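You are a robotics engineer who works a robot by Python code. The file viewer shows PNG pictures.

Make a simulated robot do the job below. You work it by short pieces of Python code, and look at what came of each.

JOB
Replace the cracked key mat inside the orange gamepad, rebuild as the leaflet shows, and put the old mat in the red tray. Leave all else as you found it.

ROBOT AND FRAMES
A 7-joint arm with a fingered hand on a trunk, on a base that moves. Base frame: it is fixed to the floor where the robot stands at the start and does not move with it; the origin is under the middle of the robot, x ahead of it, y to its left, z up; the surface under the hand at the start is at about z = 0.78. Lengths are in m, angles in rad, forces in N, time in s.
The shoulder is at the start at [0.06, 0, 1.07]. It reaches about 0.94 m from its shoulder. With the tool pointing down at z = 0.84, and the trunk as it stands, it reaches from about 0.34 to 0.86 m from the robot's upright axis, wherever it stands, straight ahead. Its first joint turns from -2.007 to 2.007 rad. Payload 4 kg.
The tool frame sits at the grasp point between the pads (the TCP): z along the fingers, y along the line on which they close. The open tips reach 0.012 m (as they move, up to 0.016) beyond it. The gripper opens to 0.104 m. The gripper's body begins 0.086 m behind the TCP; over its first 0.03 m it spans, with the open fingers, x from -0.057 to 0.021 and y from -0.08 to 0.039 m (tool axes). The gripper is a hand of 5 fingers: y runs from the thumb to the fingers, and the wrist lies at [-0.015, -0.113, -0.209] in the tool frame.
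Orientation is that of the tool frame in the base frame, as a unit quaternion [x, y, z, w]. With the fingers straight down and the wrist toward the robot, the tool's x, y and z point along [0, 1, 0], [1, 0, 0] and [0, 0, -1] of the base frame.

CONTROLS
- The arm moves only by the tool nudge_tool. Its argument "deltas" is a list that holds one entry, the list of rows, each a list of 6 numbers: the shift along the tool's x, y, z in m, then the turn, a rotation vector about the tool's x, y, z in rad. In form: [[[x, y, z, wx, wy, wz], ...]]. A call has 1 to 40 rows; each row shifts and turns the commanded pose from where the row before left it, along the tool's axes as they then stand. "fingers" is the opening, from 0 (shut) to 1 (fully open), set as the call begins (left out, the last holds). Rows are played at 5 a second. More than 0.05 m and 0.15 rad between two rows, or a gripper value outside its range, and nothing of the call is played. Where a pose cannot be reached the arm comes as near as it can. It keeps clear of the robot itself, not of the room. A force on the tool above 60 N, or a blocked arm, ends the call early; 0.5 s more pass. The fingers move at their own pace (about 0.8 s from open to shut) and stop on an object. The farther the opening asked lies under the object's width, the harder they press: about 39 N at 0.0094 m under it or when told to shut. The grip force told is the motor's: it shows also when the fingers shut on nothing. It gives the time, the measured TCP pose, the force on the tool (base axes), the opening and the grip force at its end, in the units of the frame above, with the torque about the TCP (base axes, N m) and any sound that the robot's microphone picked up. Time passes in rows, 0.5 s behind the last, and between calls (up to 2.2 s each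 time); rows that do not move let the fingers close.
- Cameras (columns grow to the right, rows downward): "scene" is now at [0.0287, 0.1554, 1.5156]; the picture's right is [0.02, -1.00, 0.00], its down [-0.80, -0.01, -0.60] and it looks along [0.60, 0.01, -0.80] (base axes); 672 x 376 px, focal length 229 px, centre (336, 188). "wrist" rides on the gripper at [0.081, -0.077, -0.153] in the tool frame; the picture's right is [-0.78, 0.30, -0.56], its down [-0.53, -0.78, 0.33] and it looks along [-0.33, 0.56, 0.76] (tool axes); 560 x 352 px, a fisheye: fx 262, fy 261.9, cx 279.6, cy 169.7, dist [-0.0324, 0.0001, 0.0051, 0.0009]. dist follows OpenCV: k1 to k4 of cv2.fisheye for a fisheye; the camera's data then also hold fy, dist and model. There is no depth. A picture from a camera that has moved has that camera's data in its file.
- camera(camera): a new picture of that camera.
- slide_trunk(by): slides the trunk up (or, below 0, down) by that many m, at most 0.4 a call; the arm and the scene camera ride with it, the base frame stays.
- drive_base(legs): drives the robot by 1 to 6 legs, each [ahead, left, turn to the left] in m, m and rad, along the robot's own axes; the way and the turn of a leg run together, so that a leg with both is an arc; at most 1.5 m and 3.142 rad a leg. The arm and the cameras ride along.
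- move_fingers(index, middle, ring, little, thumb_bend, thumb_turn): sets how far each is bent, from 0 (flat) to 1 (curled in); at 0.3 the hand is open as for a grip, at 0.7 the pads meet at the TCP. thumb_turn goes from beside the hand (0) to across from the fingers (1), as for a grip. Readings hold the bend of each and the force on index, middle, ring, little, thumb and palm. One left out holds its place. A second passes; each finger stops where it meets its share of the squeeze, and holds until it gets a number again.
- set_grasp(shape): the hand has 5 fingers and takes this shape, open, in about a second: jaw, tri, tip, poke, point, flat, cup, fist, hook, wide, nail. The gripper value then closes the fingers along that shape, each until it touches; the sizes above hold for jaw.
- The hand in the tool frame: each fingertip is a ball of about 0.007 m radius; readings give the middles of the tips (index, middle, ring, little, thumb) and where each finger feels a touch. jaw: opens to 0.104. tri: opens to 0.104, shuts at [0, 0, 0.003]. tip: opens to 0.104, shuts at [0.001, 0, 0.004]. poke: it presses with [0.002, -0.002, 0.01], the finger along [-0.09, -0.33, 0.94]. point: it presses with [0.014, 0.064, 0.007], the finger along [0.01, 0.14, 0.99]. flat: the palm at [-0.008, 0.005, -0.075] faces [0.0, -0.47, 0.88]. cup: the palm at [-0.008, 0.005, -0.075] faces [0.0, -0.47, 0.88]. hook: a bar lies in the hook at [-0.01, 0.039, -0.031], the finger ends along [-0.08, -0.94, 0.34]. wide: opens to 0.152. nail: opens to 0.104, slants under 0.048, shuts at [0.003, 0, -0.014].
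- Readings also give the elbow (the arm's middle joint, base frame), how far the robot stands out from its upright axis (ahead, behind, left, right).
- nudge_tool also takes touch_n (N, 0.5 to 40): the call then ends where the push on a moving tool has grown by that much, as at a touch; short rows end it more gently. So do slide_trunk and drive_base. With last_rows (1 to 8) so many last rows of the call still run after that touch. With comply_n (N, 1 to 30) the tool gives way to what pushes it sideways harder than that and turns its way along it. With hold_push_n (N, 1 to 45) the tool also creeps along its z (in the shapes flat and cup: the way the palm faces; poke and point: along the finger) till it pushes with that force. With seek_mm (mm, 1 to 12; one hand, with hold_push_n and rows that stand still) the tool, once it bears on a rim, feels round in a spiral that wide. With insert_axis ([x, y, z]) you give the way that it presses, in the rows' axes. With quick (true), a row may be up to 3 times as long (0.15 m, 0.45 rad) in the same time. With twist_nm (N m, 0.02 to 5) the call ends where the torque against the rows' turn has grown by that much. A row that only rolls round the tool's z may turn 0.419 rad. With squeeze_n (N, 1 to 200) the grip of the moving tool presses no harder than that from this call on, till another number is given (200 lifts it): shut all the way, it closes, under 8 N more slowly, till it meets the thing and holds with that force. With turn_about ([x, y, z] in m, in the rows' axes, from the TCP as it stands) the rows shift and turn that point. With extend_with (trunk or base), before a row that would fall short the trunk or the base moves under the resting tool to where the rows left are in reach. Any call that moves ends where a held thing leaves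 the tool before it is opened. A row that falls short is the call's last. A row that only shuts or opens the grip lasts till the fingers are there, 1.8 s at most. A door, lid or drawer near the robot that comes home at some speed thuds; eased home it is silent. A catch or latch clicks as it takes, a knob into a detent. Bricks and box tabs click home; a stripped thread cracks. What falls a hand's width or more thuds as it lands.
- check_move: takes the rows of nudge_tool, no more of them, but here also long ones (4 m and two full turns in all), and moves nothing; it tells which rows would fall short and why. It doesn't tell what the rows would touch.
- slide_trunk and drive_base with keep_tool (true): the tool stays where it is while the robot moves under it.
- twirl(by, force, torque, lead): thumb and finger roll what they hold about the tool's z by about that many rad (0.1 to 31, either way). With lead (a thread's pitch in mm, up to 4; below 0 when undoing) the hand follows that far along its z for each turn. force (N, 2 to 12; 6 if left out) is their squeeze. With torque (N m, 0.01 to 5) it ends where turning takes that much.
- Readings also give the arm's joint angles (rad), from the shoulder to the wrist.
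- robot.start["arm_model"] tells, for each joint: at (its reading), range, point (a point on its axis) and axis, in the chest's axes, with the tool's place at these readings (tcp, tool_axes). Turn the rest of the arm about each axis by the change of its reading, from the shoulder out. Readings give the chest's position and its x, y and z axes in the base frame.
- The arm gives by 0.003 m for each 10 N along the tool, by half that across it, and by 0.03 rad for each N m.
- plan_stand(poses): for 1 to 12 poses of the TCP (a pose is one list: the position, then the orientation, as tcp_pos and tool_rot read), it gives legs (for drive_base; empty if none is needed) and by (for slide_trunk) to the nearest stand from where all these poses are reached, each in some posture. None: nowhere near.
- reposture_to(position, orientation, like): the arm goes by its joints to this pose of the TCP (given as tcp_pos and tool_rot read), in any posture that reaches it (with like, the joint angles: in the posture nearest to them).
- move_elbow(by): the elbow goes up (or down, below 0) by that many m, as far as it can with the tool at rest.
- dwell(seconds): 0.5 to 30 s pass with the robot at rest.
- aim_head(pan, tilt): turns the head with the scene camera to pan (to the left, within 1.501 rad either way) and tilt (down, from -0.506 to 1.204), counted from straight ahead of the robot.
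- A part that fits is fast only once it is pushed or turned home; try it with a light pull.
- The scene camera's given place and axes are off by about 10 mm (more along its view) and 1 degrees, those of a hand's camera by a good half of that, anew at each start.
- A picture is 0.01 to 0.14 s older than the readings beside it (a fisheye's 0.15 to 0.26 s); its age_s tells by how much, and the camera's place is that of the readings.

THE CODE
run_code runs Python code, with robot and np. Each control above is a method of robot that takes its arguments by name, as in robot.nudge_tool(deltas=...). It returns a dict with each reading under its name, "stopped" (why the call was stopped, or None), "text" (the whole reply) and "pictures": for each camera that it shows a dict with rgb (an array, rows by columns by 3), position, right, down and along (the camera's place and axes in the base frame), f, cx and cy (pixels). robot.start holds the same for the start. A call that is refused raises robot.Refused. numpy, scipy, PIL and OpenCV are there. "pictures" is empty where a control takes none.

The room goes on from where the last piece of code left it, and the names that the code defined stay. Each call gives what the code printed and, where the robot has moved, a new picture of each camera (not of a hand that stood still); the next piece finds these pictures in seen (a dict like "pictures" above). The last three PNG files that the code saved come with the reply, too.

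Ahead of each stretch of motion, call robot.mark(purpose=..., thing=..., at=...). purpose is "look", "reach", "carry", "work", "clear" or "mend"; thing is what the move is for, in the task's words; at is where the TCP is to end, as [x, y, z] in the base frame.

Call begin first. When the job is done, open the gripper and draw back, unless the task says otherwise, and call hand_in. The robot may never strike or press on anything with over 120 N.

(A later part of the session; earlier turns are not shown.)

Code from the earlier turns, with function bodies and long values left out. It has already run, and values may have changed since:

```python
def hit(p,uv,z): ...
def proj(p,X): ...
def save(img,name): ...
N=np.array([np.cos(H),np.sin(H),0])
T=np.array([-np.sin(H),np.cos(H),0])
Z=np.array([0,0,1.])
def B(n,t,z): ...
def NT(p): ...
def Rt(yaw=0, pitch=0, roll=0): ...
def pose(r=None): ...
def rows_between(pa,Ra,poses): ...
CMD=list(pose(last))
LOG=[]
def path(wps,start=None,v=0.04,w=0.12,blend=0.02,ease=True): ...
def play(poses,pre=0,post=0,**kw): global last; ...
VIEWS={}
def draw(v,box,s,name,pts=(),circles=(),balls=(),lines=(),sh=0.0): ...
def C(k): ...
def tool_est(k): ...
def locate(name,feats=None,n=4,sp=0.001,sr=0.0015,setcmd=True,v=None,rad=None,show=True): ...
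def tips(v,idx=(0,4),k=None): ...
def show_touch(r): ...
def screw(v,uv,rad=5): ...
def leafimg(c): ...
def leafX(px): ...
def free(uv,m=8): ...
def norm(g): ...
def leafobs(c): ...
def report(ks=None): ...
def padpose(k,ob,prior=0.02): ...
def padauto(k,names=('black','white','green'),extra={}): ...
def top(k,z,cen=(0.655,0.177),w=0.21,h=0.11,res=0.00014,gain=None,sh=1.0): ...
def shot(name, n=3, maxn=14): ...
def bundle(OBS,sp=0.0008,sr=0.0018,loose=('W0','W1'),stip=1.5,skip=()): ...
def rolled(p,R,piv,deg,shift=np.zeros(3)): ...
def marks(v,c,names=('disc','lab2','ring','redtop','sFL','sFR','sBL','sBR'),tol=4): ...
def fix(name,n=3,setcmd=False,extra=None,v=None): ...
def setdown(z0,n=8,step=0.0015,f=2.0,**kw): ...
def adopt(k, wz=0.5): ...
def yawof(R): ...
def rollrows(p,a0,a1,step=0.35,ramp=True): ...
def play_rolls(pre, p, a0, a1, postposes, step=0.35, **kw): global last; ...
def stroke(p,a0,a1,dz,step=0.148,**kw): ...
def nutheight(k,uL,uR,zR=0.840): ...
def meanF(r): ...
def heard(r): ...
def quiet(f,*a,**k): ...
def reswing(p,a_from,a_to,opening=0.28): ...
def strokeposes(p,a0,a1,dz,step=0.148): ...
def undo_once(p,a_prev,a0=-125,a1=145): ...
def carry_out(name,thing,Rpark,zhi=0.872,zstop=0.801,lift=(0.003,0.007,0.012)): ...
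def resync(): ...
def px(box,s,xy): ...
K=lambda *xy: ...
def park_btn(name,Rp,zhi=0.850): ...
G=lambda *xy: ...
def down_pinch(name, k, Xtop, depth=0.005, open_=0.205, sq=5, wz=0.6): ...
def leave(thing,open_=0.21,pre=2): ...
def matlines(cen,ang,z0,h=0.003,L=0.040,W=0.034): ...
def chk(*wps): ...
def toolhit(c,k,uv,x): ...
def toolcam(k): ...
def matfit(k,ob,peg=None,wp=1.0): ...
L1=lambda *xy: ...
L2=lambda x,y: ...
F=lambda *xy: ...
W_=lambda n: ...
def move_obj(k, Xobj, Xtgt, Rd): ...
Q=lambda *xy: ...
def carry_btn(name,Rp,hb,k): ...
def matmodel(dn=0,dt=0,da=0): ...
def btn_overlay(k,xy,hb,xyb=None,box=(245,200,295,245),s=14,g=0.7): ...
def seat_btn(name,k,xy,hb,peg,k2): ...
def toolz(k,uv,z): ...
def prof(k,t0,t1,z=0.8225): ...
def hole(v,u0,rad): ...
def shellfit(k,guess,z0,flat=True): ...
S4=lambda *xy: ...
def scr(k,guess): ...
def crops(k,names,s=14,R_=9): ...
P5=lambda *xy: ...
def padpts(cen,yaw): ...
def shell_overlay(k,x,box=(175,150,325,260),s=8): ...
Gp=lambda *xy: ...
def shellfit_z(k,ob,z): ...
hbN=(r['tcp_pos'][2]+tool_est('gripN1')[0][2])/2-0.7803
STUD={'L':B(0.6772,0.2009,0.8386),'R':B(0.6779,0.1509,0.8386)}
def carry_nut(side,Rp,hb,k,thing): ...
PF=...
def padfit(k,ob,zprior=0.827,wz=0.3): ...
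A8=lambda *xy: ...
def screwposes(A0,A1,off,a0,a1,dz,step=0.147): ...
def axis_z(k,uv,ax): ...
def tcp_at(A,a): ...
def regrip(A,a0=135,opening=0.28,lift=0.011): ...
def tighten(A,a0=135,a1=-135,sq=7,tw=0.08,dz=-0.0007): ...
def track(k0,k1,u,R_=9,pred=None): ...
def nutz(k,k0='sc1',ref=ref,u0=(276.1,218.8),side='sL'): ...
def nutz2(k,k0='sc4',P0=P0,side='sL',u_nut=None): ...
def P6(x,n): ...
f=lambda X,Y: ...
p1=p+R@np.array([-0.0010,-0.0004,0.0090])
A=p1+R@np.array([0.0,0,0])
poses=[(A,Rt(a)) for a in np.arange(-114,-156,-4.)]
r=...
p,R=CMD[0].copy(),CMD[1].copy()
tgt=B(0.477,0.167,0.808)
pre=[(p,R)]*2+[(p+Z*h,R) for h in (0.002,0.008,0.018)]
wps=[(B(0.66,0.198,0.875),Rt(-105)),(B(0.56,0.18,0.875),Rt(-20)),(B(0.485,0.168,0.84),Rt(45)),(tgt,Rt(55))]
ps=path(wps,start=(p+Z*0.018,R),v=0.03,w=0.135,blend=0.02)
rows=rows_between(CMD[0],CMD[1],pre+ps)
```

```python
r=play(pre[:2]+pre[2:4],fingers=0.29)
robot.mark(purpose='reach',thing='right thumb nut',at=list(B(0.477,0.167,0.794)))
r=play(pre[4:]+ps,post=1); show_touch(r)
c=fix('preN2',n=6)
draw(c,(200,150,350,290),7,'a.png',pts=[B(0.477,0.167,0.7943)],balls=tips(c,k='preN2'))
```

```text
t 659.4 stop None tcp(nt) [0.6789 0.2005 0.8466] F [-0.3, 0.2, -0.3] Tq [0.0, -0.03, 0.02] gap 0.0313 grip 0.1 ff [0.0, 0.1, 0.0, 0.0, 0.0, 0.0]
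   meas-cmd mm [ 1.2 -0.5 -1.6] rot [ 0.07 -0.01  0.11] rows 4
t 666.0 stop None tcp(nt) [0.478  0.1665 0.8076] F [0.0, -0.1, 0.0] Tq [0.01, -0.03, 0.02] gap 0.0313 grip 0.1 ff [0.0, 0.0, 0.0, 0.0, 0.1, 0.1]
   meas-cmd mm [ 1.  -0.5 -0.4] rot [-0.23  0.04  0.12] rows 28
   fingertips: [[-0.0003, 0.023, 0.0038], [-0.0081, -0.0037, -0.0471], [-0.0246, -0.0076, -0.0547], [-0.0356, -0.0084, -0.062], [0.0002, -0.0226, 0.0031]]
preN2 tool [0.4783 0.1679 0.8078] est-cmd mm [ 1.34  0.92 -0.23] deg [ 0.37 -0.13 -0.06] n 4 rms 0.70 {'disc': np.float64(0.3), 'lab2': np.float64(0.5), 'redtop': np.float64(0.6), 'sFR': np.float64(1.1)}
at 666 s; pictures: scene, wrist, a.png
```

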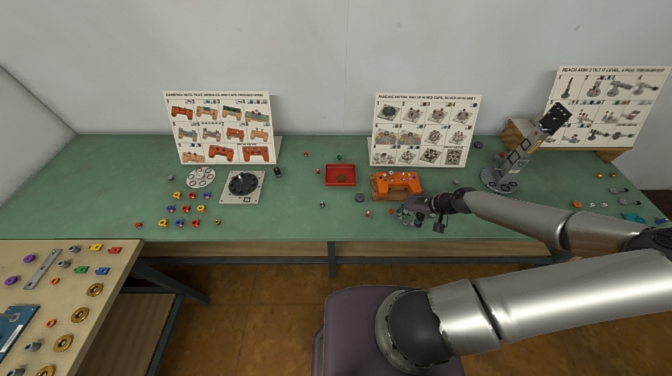

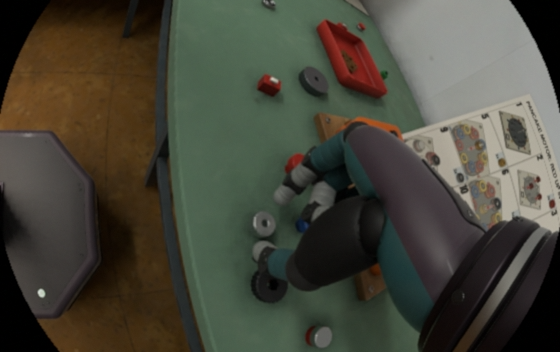

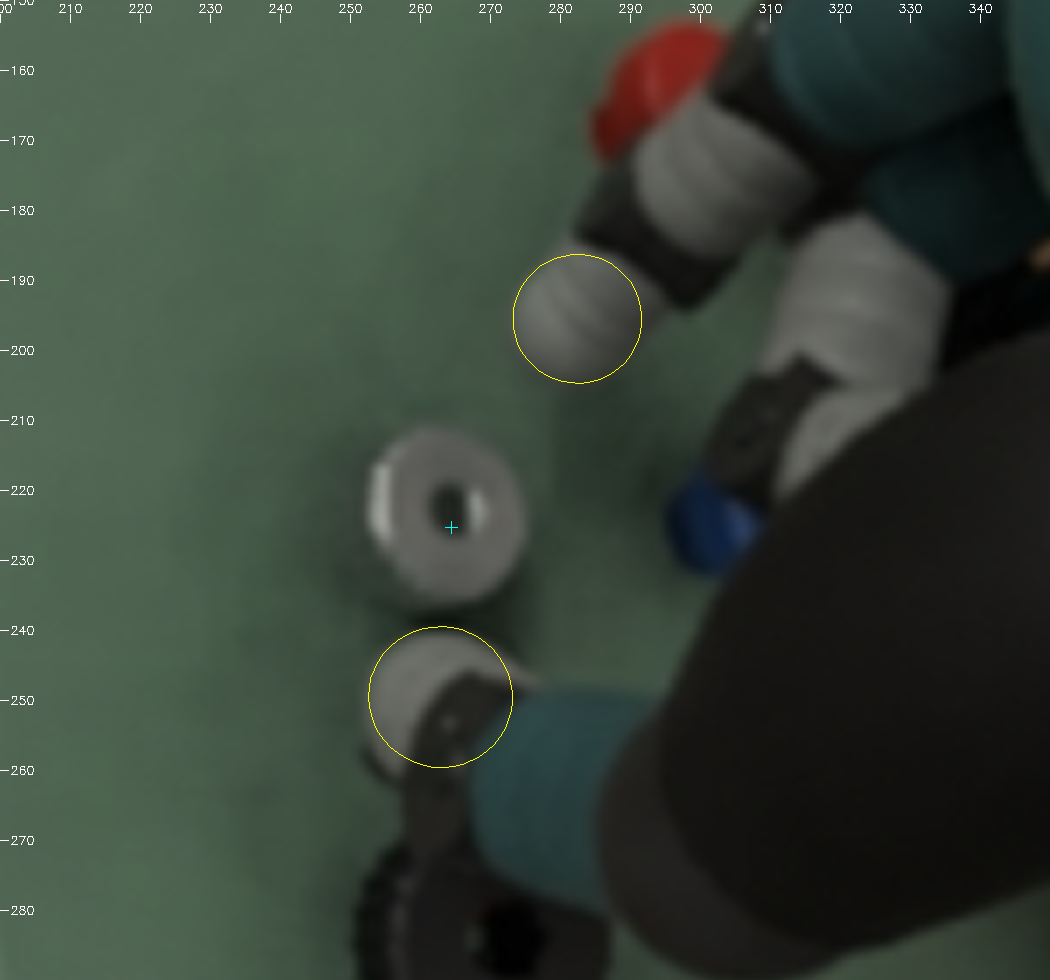

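```python
X=hit(C('preN2'),(265.3,223.4),0.7943); print(NT(X)); pe,Re=tool_est('preN2'); print(Re.T@(X-pe))
r=down_pinch('gripN2','preN2',X,depth=0.004,open_=0.29)
r=play([],post=3,fingers=0.0,squeeze_n=6); show_touch(r)
c=fix('gripN2',n=6)
save(np.hstack([draw(C(k),(230,170,320,270),8,None,balls=tips(C(k),k=k)) for k in ('gripN1','gripN2')]),'a.png')
```

```text
[0.4781 0.1683 0.7943]
[0.0004 0.0001 0.0135]
t 667.4 stop None tcp(nt) [0.4791 0.1668 0.7928] F [-0.3, -0.9, -0.1] Tq [-0.03, 0.02, -0.01] gap 0.0313 grip 0.0 ff [0.0, 0.0, 0.0, 0.0, 0.0, 0.1]
   meas-cmd mm [ 1.  -1.2 -1.2] rot [-0.34  0.06  0.12] rows 6
   fingertips: [[-0.0003, 0.023, 0.0038], [-0.0081, -0.0037, -0.0471], [-0.0246, -0.0076, -0.0547], [-0.0356, -0.0084, -0.062], [0.0002, -0.0226, 0.0031]]
t 669.1 stop None tcp(nt) [0.4788 0.1668 0.7929] F [-0.8, 0.0, 0.4] Tq [0.02, -0.02, 0.0] gap 0.0131 grip 3.0 ff [4.8, 0.0, 0.1, 0.1, 3.6, 0.0]
   meas-cmd mm [ 0.8 -1.1 -1.1] rot [-0.34  0.06  0.12] rows 3
   > mean force: [0.04, 0.22, 0.82]
   > touch: [[0.0021, 0.0099, 0.0061], -, -, -, [0.0011, -0.0103, 0.0023]]
   fingertips: [[0.0011, 0.0126, 0.0043], [-0.0074, -0.0038, -0.0532], [-0.0249, -0.0058, -0.0619], [-0.036, -0.0073, -0.0671], [-0.0008, -0.0163, 0.0033]]
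   touch: [[0.0021, 0.0099, 0.0061], -, -, -, [0.0011, -0.0103, 0.0023]]
gripN2 tool [0.4784 0.169  0.7952] est-cmd mm [0.43 1.   1.13] deg [ 0.23 -0.13  0.02] n 3 rms 0.56 {'disc': np.float64(0.1), 'lab2': np.float64(0.1), 'redtop': np.float64(1.0)}
at 669 s; pictures: scene, wrist, a.png
```

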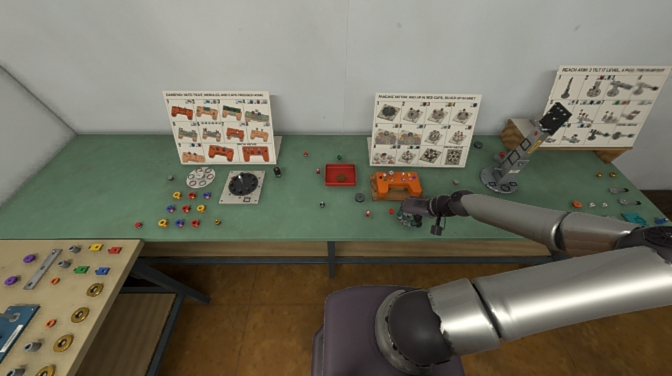

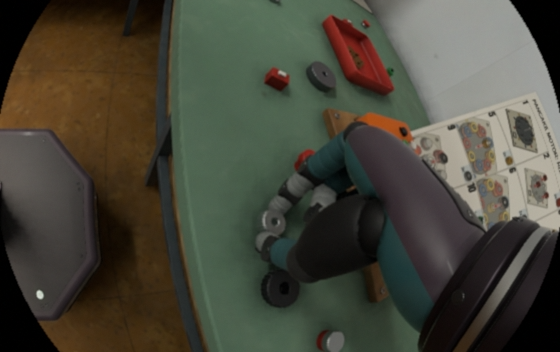

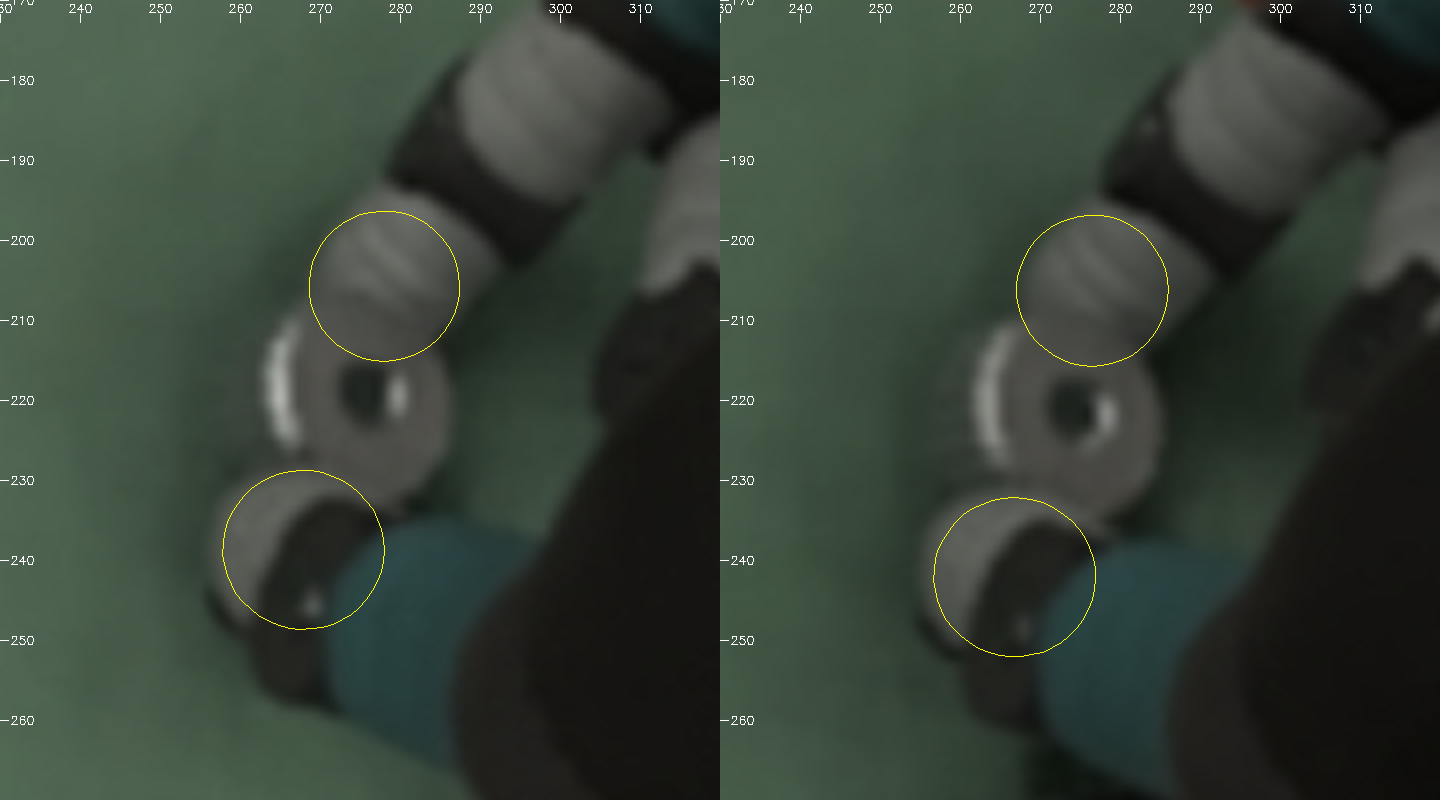

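```python
STUD['R']=B(0.6788,0.1505,0.8386)
hbR=0.0135
c=carry_nut('R',Rt(135),hbR,'ovN2','right thumb nut')
save(np.hstack([draw(C(k),(200,140,350,320),5,None,balls=tips(C(k),k=k),pts=[P6(np.r_[0.6636,0.1755,0.8273,np.radians(0.9),0,0],n) for n in PF]) for k in ('ovN1','ovN2')]),'a.png')
```

```text
t 673.3 stop None tcp(nt) [0.6784 0.1527 0.8556] F [0.4, -0.4, 0.0] Tq [-0.01, 0.03, 0.02] gap 0.013 grip 5.4 ff [5.1, 0.0, 0.0, 0.0, 5.1, 0.0]
   meas-cmd mm [ 0.3  1.  -1.5] rot [-0.14 -0.21 -0.23] rows 18
   > touch: [[-0.0002, 0.008, 0.0044], -, -, -, [0.0018, -0.0101, 0.0031]]
   fingertips: [[0.0011, 0.0126, 0.0043], [-0.0081, -0.0031, -0.056], [-0.0257, -0.0051, -0.0632], [-0.0372, -0.0056, -0.0691], [0.0012, -0.0162, 0.003]]
   touch: [[-0.0002, 0.008, 0.0044], -, -, -, [0.0018, -0.0101, 0.0031]]
ovN2 tool [0.678  0.155  0.8573] est-cmd mm [-0.02  3.27  0.15] deg [0.23 0.02 0.12] n 4 rms 0.43 {'lab2': np.float64(0.4), 'ring': np.float64(0.1), 'sFR': np.float64(0.6), 'sBR': np.float64(0.4)}
at 673 s; pictures: scene, wrist, a.png
```

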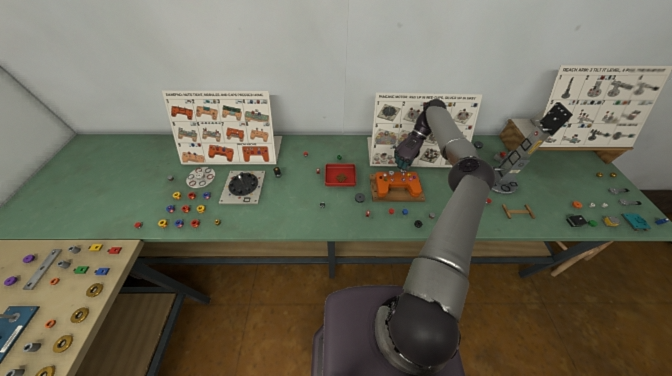

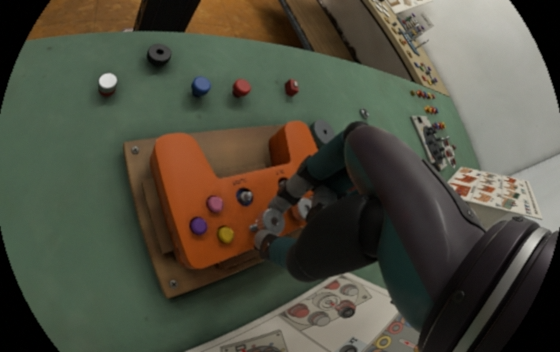

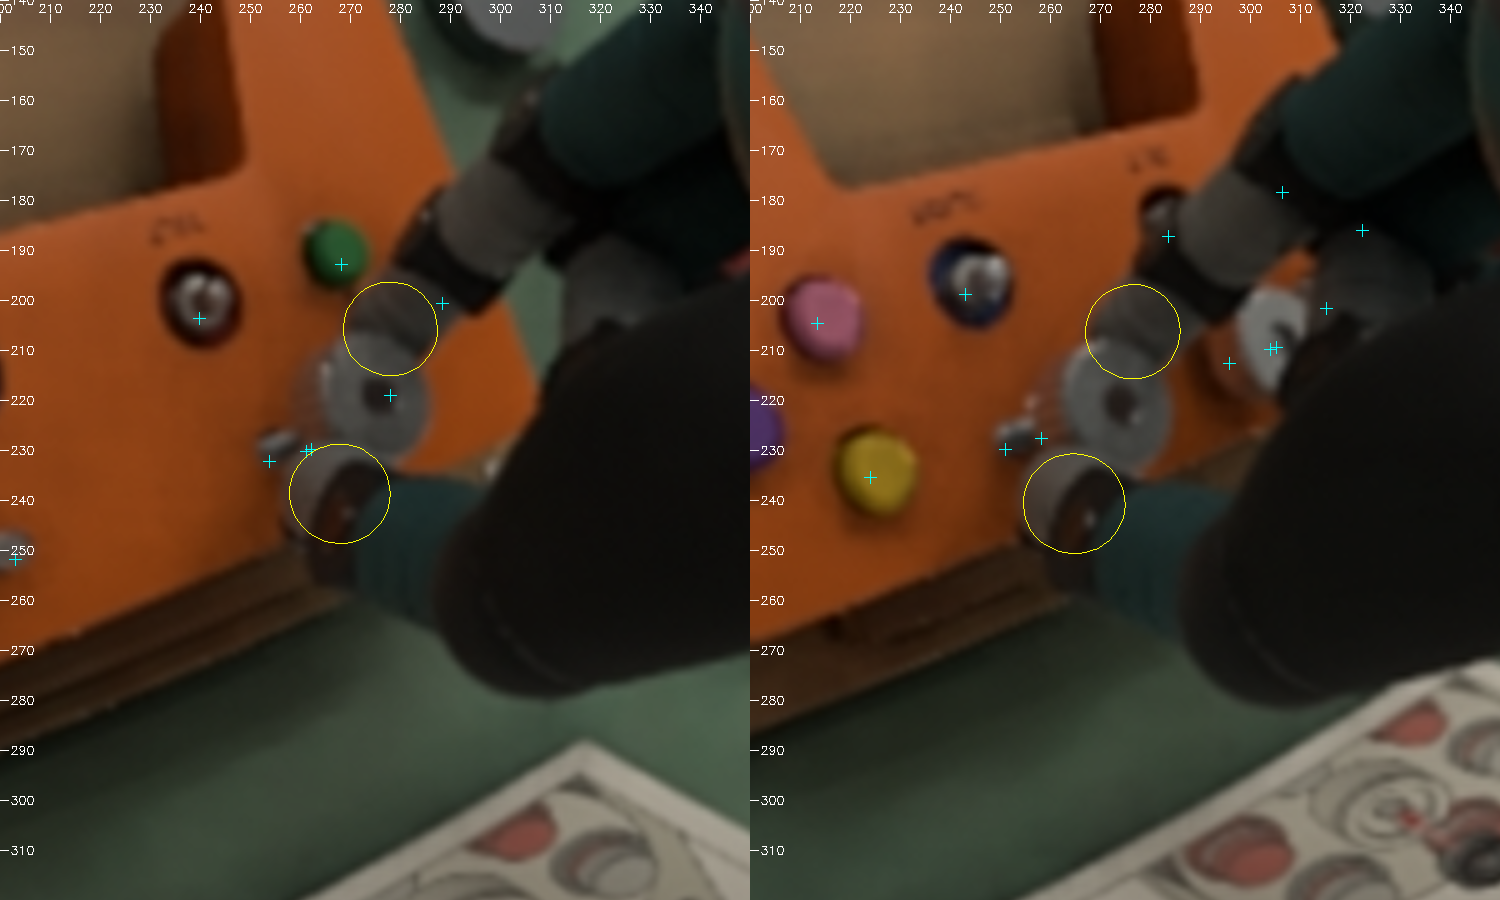

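```python
draw(C('ovN2'),(185,180,315,255),11,'a.png',sh=0.6)
draw(C('ovN1'),(185,180,315,265),11,'b.png',sh=0.6)
for i,(p_,R_,r) in enumerate(LOG):
    if 575<r['time']<646: print(i,r['time'],NT(p_),'yaw %.0f'%yawof(R_),'meas',NT(pose(r)[0]),(r['stopped'] or '')[:60])
```

```text
162 580.3 [0.6782 0.202  0.8402] yaw 135 meas [0.6769 0.2002 0.8411] 
163 588.4 [0.6776 0.202  0.8395] yaw -135 meas [0.6759 0.201  0.841 ] 
164 597.6 [0.6786 0.2022 0.8396] yaw 135 meas [0.6763 0.2009 0.841 ] 
165 606.0 [0.678  0.2022 0.8389] yaw -135 meas [0.6753 0.1995 0.842 ] 
166 607.8 [0.6783 0.2031 0.8389] yaw -135 meas [0.6753 0.2    0.8425] 
167 609.8 [0.6783 0.2031 0.8389] yaw -157 meas [0.6764 0.2006 0.841 ] 
168 618.7 [0.6789 0.2028 0.839 ] yaw 135 meas [0.6757 0.2015 0.841 ] 
169 626.8 [0.6784 0.2028 0.8385] yaw -145 meas [0.676  0.2008 0.8408] 
170 635.9 [0.6801 0.2024 0.8376] yaw 145 meas [0.6782 0.1994 0.8396] 
171 641.0 [0.6758 0.1992 0.8385] yaw -135 meas [0.6758 0.1992 0.8385] stopped in row 22: the torque grew by the amount asked; the 
172 645.9 [0.6798 0.2017 0.8374] yaw -135 meas [0.6744 0.2032 0.84  ]
at 673 s; pictures: a.png, b.png
```

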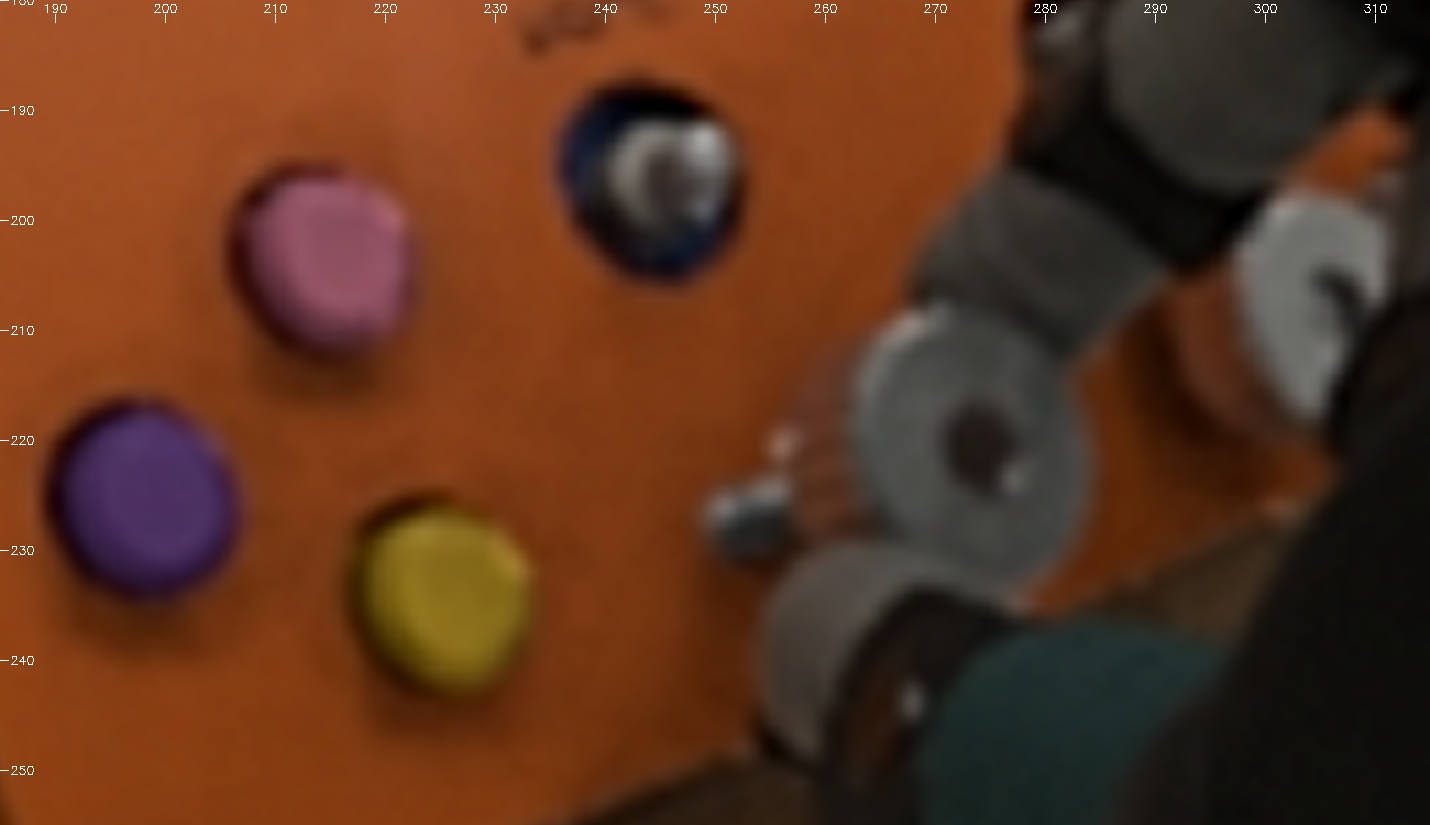

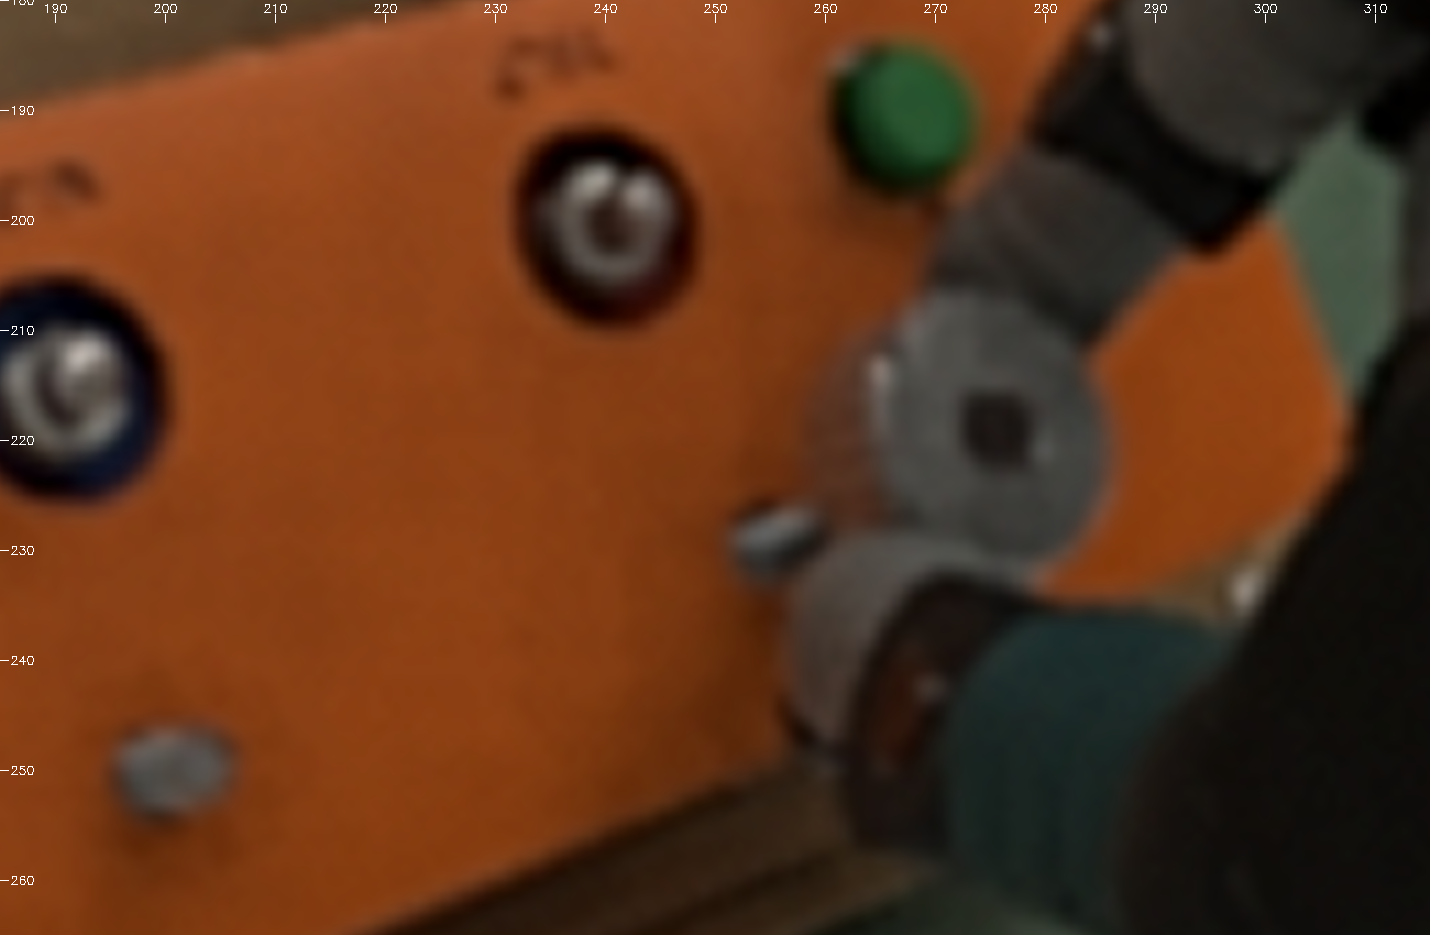

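```python
g=lambda X,Y:(185+X/11,180+Y/11)
ob={'jR':g(653,184),'sR':g(730,526),'y':g(448,592),'pi':g(332,252),'pu':g(150,497),'nL':g(1338,300)}
x,Pp=padfit('ovN2',ob)
pe,Re=tool_est('ovN2')
for zt in (-0.0015,-0.0005,0.0005):
    nb=toolz('ovN2',(274.1,221.1),zt); Xb=pe+Re@(nb+np.array([0,0,0.014]))
    print(zt,nb.round(4),'nut bottom',NT(Xb),'stud top',NT(Pp['sRt']),'d mm',(NT(Pp['sRt']-Xb)*1000).round(1))
ob1={'jL':g(607,227),'sL':g(757,549),'g':g(912,112),'sRt':g(203,763)}
x1,Pp1=padfit('ovN1',ob1)
pe1,Re1=tool_est('ovN1'); nb=toolz('ovN1',g(1000,432),hbN-0.014); Xb1=pe1+Re1@(nb+np.array([0,0,0.014])); print(nb,'d mm',(NT(Pp1['sLt']-Xb1)*1000).round(1))
print(NT(VIEWS['ovN1']['cmd'][0]),NT(VIEWS['inN1']['cmd'][0]), NT(tool_est('inN1')[0]))
for i,(p_,R_,r) in enumerate(LOG):
    if 545<r['time']<581: print(i,r['time'],NT(p_),'yaw %.0f'%yawof(R_),'meas',NT(pose(r)[0]),(r['stopped'] or '')[:60])
```

```text
ovN2 [0.6624 0.1768 0.828 ] yaw 1.33 [-0.1  0.3  0.9  0.1 -0.1 -0.2 -0.5  0.1  0.1 -0.3 -0.4  0.   0.3]
-0.0015 [ 0.0018 -0.0017 -0.0015] nut bottom [0.6779 0.1525 0.8447] stud top [0.6779 0.1521 0.8396] d mm [ 0.  -0.4 -5.1]
-0.0005 [ 0.0013 -0.0012 -0.0005] nut bottom [0.6779 0.1533 0.8437] stud top [0.6779 0.1521 0.8396] d mm [ 0.  -1.1 -4.2]
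0.0005 [ 0.0008 -0.0007  0.0005] nut bottom [0.6779 0.154  0.8427] stud top [0.6779 0.1521 0.8396] d mm [-0.  -1.8 -3.2]
ovN1 [0.6618 0.1763 0.8274] yaw 1.32 [-0.4  0.4  0.2 -0.3  0.2 -0.   0.  -0.1  0.1]
[ 0.0008  0.0005 -0.0011] d mm [ 2.5 -0.4 -7.2]
[0.6764 0.2021 0.8565] [0.6791 0.2017 0.8417] [0.6775 0.2025 0.8425]
158 547.8 [0.6782 0.2008 0.8417] yaw 135 meas [0.6782 0.2008 0.8417] stopped in row 12: the force on the tool changed by as much 
159 555.6 [0.6773 0.2023 0.8417] yaw -135 meas [0.6777 0.2024 0.8395] 
160 563.5 [0.6779 0.2019 0.841 ] yaw 135 meas [0.6785 0.1998 0.8399] 
161 571.7 [0.6773 0.2019 0.8403] yaw -135 meas [0.6764 0.2013 0.8403] 
162 580.3 [0.6782 0.202  0.8402] yaw 135 meas [0.6769 0.2002 0.8411]
at 673 s; pictures: none, as the robot has not moved
```

```python
p,R=CMD[0].copy(),CMD[1].copy()
p1=p-T*0.0009
robot.mark(purpose='carry',thing='right thumb nut',at=list(p1-Z*0.014))
hs=np.cumsum([0.0008,0.001,0.001,0.001,0.0012]+[0.0015]*9)
r=play([(p1-Z*h,R) for h in hs],touch_n=1.6); show_touch(r)
if r['stopped']: CMD[0]=np.array([p1[0],p1[1],r['tcp_pos'][2]])
c=fix('inN2',n=6)
save(np.hstack([draw(C(k),(200,170,340,270),5,None,balls=tips(C(k),k=k)) for k in ('inN1','inN2')]),'a.png')
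```

```text
t 675.5 stop stopped in row 8: the force on the tool changed by as much as was asked; the commanded pose now lies on the row's line, as far along as the tool got tcp(nt) [0.6794 0.1523 0.85  ] F [-1.0, -0.2, -0.2] Tq [0.02, 0.01, -0.01] gap 0.0113 grip 5.4 ff [6.7, 0.0, 0.0, 0.0, 6.0, 0.1]
   meas-cmd mm [0. 0. 0.] rot [-0.14 -0.21 -0.23] rows 14
   > touch: [[-0.0001, 0.0076, 0.0049], -, -, -, [0.0012, -0.0092, 0.0031]]
   > stopped in row 8: the force on the tool changed by as much as was asked; the commanded pose now lies on the row's line, as far along as the tool got
   fingertips: [[0.001, 0.013, 0.0057], [-0.0086, -0.0013, -0.0595], [-0.025, -0.0041, -0.0655], [-0.0368, -0.0054, -0.071], [0.0006, -0.015, 0.0031]]
   touch: [[-0.0001, 0.0076, 0.0049], -, -, -, [0.0012, -0.0092, 0.0031]]
inN2 tool [0.6788 0.1539 0.8509] est-cmd mm [0.8  3.07 0.9 ] deg [0.25 0.01 0.1 ] n 4 rms 0.44 {'lab2': np.float64(0.6), 'ring': np.float64(0.0), 'sFR': np.float64(0.5), 'sBR': np.float64(0.4)}
at 675 s; pictures: scene, wrist, a.png
```

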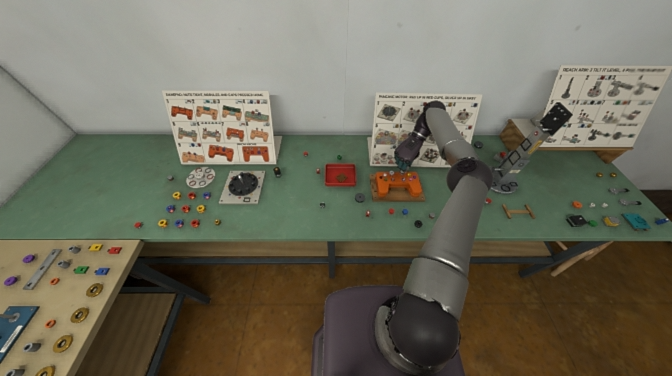

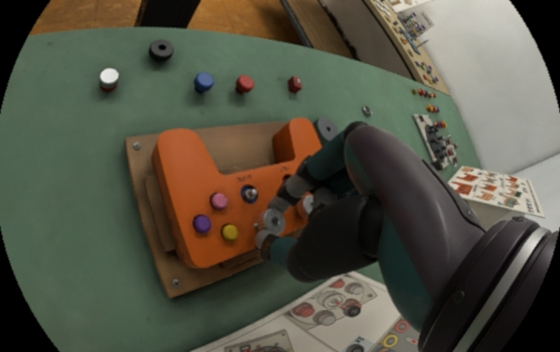

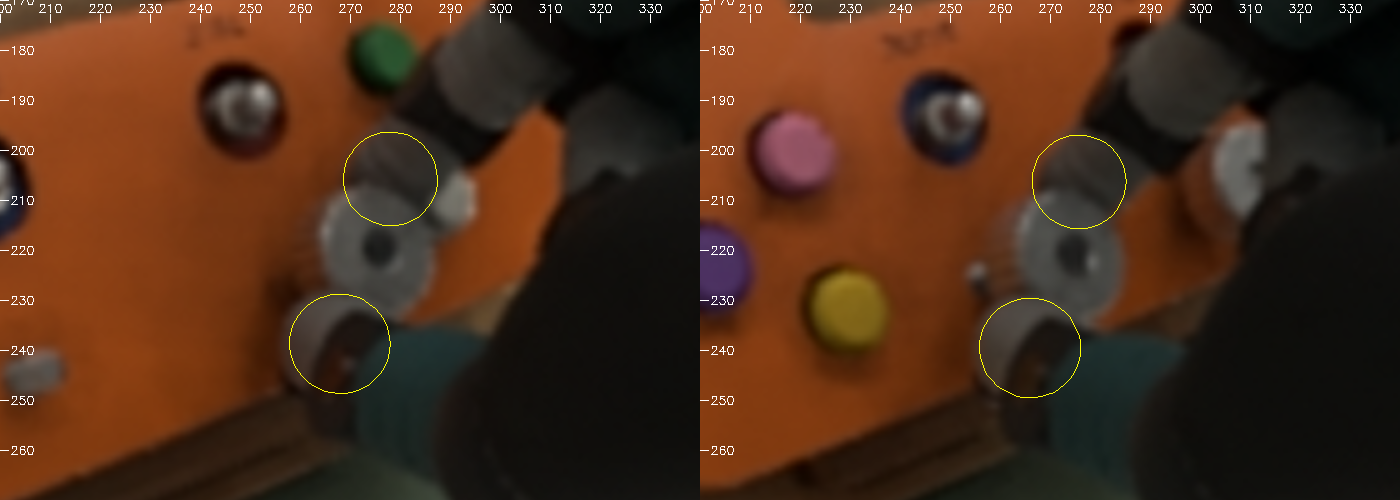

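```python
c=C('inN2'); c0=C('ovN2'); ob2={}
for n in ['jR','y','pi','pu']:
    pred=np.array(ob[n])+proj(c,Pp[n])-proj(c0,Pp[n]); ob2[n]=track('ovN2','inN2',ob[n],R_=9,pred=pred)
x2,Pp2=padfit('inN2',ob2,zprior=0.828,wz=1.0)
u=track('ovN2','inN2',(274.1,221.1),R_=8); print(u)
pe,Re=tool_est('inN2')
for zt in (-0.0015,-0.0005,0.0005):
    nb=toolz('inN2',u,zt); Xb=pe+Re@(nb+np.array([0,0,0.014]))
    print(zt,nb.round(4),'nut bottom',NT(Xb),'stud top',NT(Pp2['sRt']),'d mm',(NT(Pp2['sRt']-Xb)*1000).round(1))
draw(c,(225,195,305,255),16,'a.png',pts=[Pp2['sR'],Pp2['sRt']],sh=0.6)
```

```text
inN2 [0.6626 0.1764 0.8281] yaw 1.35 [-0.3  0.1  0.1  0.1 -0.1  0.2  0.2 -0.4  0.1]
[274.6234 220.7667]
-0.0015 [ 0.0015 -0.0012 -0.0015] nut bottom [0.6786 0.152  0.8384] stud top [0.6782 0.1518 0.8397] d mm [-0.4 -0.2  1.3]
-0.0005 [ 0.001  -0.0008 -0.0005] nut bottom [0.6786 0.1527 0.8374] stud top [0.6782 0.1518 0.8397] d mm [-0.4 -0.9  2.3]
0.0005 [ 0.0005 -0.0003  0.0005] nut bottom [0.6787 0.1534 0.8364] stud top [0.6782 0.1518 0.8397] d mm [-0.4 -1.6  3.3]
at 675 s; pictures: a.png
```

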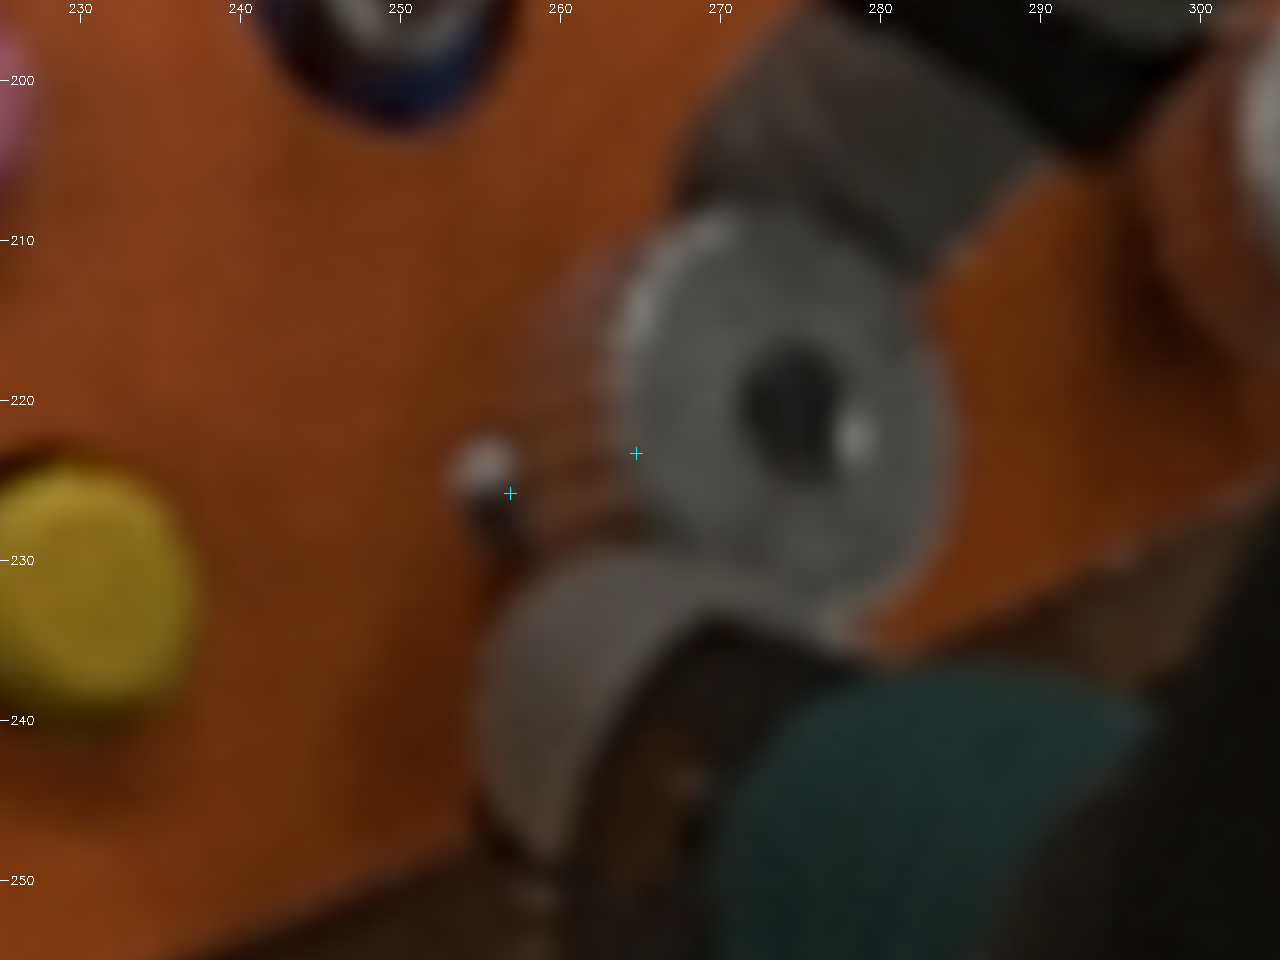

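```python
p,R=CMD[0].copy(),CMD[1].copy()
p1=p-N*0.0007-T*0.0002
hs=np.cumsum([0.0005,0.001]+[0.0013]*7)
r=play([(p1-Z*h,R) for h in hs],touch_n=2.0); show_touch(r)
if r['stopped']: CMD[0]=np.array([p1[0],p1[1],r['tcp_pos'][2]])
c=fix('inN3',n=6)
save(np.hstack([draw(C(k),(200,170,340,270),5,None,balls=tips(C(k),k=k)) for k in ('inN1','inN3')]),'a.png')
```

```text
t 678.0 stop stopped in row 9: the force on the tool changed by as much as was asked; the commanded pose now lies on the row's line, as far along as the tool got tcp(nt) [0.6785 0.152  0.8407] F [-0.1, 0.5, 0.8] Tq [-0.01, -0.04, 0.02] gap 0.0118 grip 5.7 ff [6.5, 0.0, 0.1, 0.0, 6.2, 0.0]
   meas-cmd mm [0. 0. 0.] rot [-0.14 -0.21 -0.23] rows 9
   > touch: [[0.0007, 0.0084, 0.0048], -, -, -, [0.0014, -0.01, 0.0033]]
   > stopped in row 9: the force on the tool changed by as much as was asked; the commanded pose now lies on the row's line, as far along as the tool got
   fingertips: [[0.001, 0.013, 0.0057], [-0.0086, -0.0013, -0.0595], [-0.025, -0.0041, -0.0655], [-0.0368, -0.0054, -0.071], [-0.0008, -0.0154, 0.0026]]
   touch: [[0.0007, 0.0084, 0.0048], -, -, -, [0.0014, -0.01, 0.0033]]
inN3 tool [0.6776 0.1537 0.8426] est-cmd mm [0.3  3.07 1.95] deg [0.28 0.05 0.1 ] n 4 rms 0.43 {'lab2': np.float64(0.6), 'ring': np.float64(0.1), 'sFR': np.float64(0.5), 'sBR': np.float64(0.3)}
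at 678 s; pictures: scene, wrist, a.png
```

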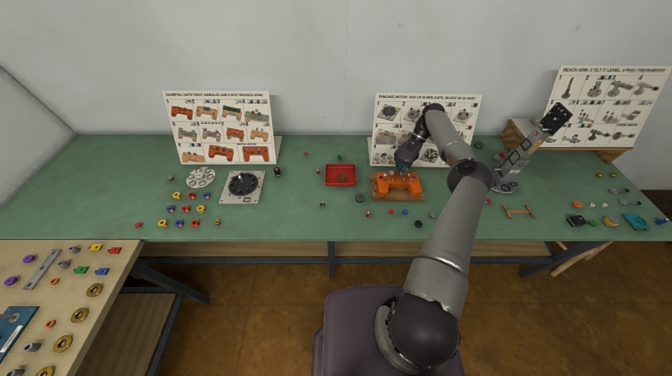

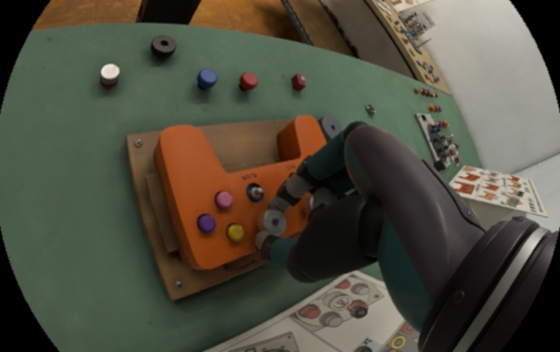

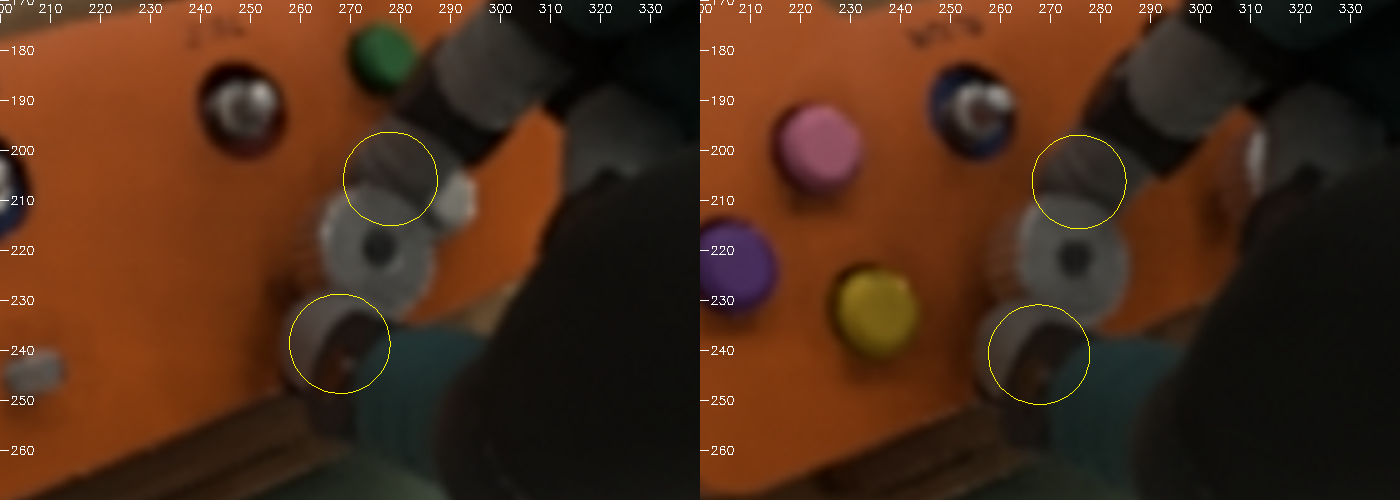

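```python
p,R=CMD[0].copy(),CMD[1].copy()
offR=(0.0005,-0.0012)
A0=p+R@np.array([offR[0],offR[1],0])
robot.mark(purpose='work',thing='right thumb nut: screw it on',at=list(A0-Z*0.002))
r=play(screwposes(A0,A0-N*0.0004+T*0.0003,offR,135,-135,0.0),post=2,hold_push_n=2); show_touch(r)
c=fix('sr1',n=6)
save(np.hstack([draw(C(k),(170,100,330,320),4,None,balls=tips(C(k),k=k)) for k in ('sc1','sr1')]),'a.png')
```

```text
t 685.7 stop None tcp(nt) [0.6772 0.1496 0.8392] F [0.8, 0.7, 1.9] Tq [0.0, 0.0, 0.06] gap 0.0132 grip 6.4 ff [5.9, 0.0, 0.0, 0.0, 6.8, 0.0]
   meas-cmd mm [ 1.   0.4 -1.5] rot [-0.06 -0.22 -0.12] rows 37
   > mean force: [0.56, 1.35, 2.82]
   > touch: [[-0.0003, 0.008, 0.0037], -, -, -, [0.0018, -0.0108, 0.0039]]
   fingertips: [[0.001, 0.0115, 0.0042], [-0.0086, -0.0013, -0.0595], [-0.025, -0.0041, -0.0655], [-0.0368, -0.0054, -0.071], [0.0008, -0.0153, 0.0033]]
   touch: [[-0.0003, 0.008, 0.0037], -, -, -, [0.0018, -0.0108, 0.0039]]
sr1 tool [0.6756 0.15   0.8396] est-cmd mm [-0.66  0.83 -1.06] deg [0.07 0.05 0.09] n 2 rms 0.20 {'disc': np.float64(0.2), 'sBR': np.float64(0.1)}
at 686 s; pictures: scene, wrist, a.png
```

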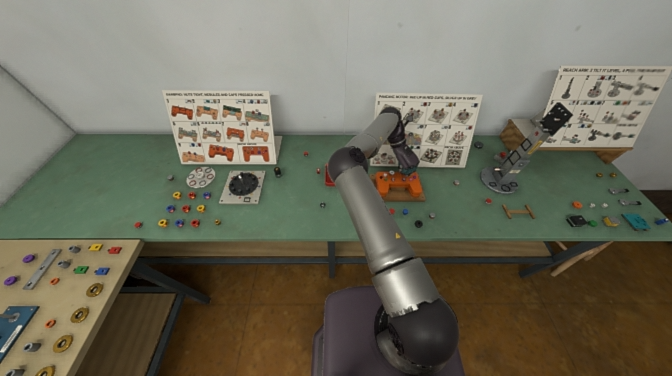

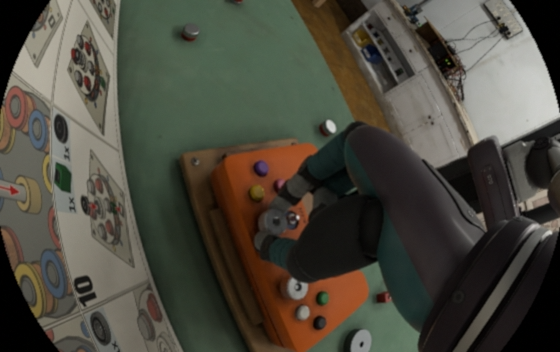

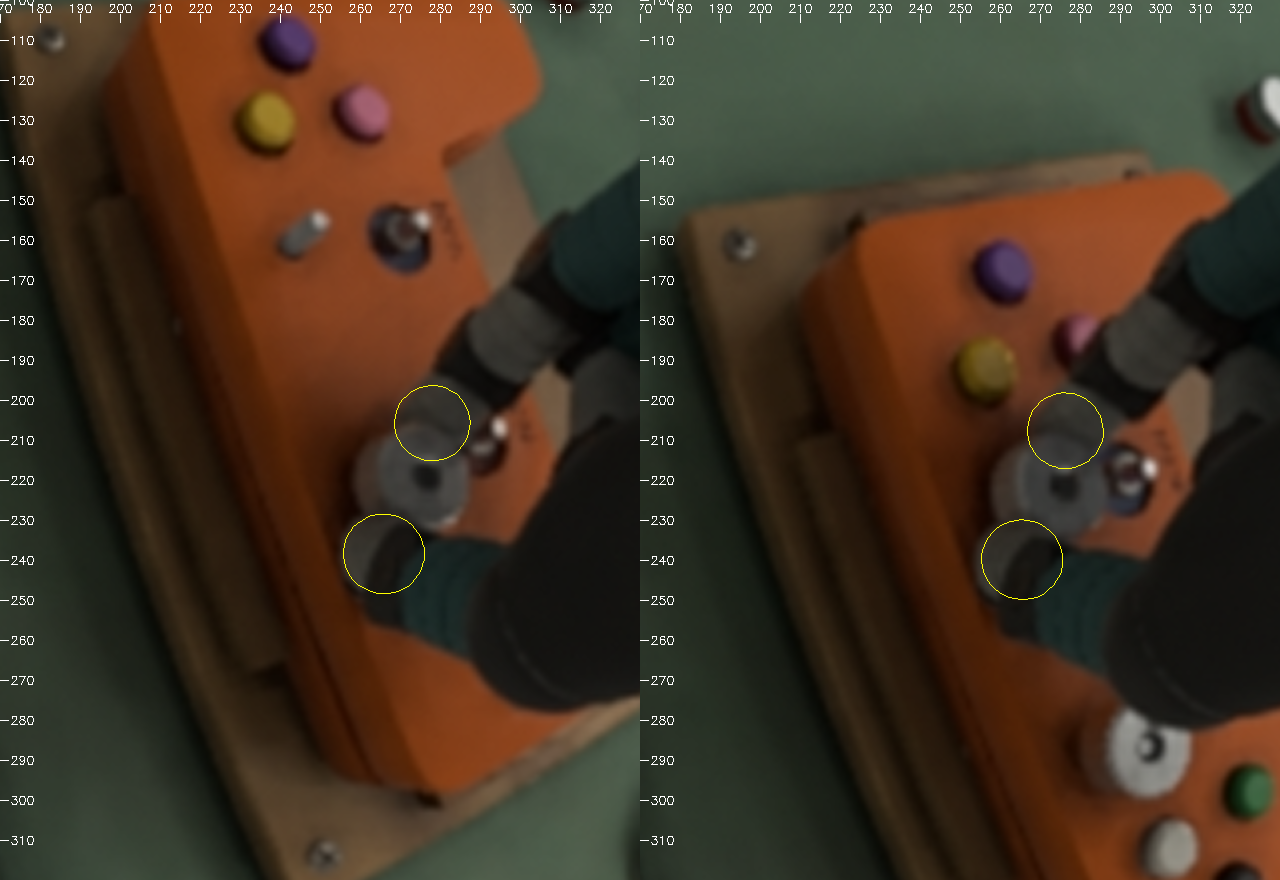

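```python
CMD[0][2]=0.8386
def stroke(A0,A1,a0=135,a1=-135,sq=8,tw=0.04,off=(0.0004,0.0),step=0.147):
    r=play([],post=3,fingers=0.0,squeeze_n=sq)
    n=int(np.ceil(abs(np.radians(a1-a0))/step)); wt=np.r_[0.45,np.ones(n-1),0.55,0.2]; s=np.cumsum(wt)/wt.sum(); ps=[]
    for x in s:
        R=Rt(a0+(a1-a0)*x); ps.append((A0*(1-x)+A1*x-R@np.array([off[0],off[1],0]),R))
    r=play(ps,post=2,twist_nm=tw)
    if r['stopped']: resync()
    print('yaw now %.0f'%yawof(pose(r)[1]),heard(r)); show_touch(r); return r
AR0=B(0.6773,0.1489,0.8410); dA=B(0.0011,0.0018,0)-Z*0.0005
r=regrip(AR0,a0=135)
c=fix('rr1',n=4); pe,Re=tool_est('rr1')
draw(c,(200,150,340,290),6,'a.png',balls=tips(c,k='rr1'))
```

```text
t 691.5 stop None tcp(nt) [0.6773 0.1493 0.8406] F [-0.2, -0.2, 0.7] Tq [0.03, 0.0, 0.02] gap 0.03 grip 0.1 ff [0.0, 0.0, 0.0, 0.1, 0.0, 0.0]
   meas-cmd [-0.3  0.1 -0.4] yaw 135.4 []
rr1 tool [0.6761 0.1515 0.8434] est-cmd mm [-1.47  2.36  2.44] deg [0.14 0.05 0.18] n 4 rms 0.43 {'lab2': np.float64(0.4), 'ring': np.float64(0.4), 'sFR': np.float64(0.6), 'sBR': np.float64(0.3)}
at 692 s; pictures: scene, wrist, a.png
```

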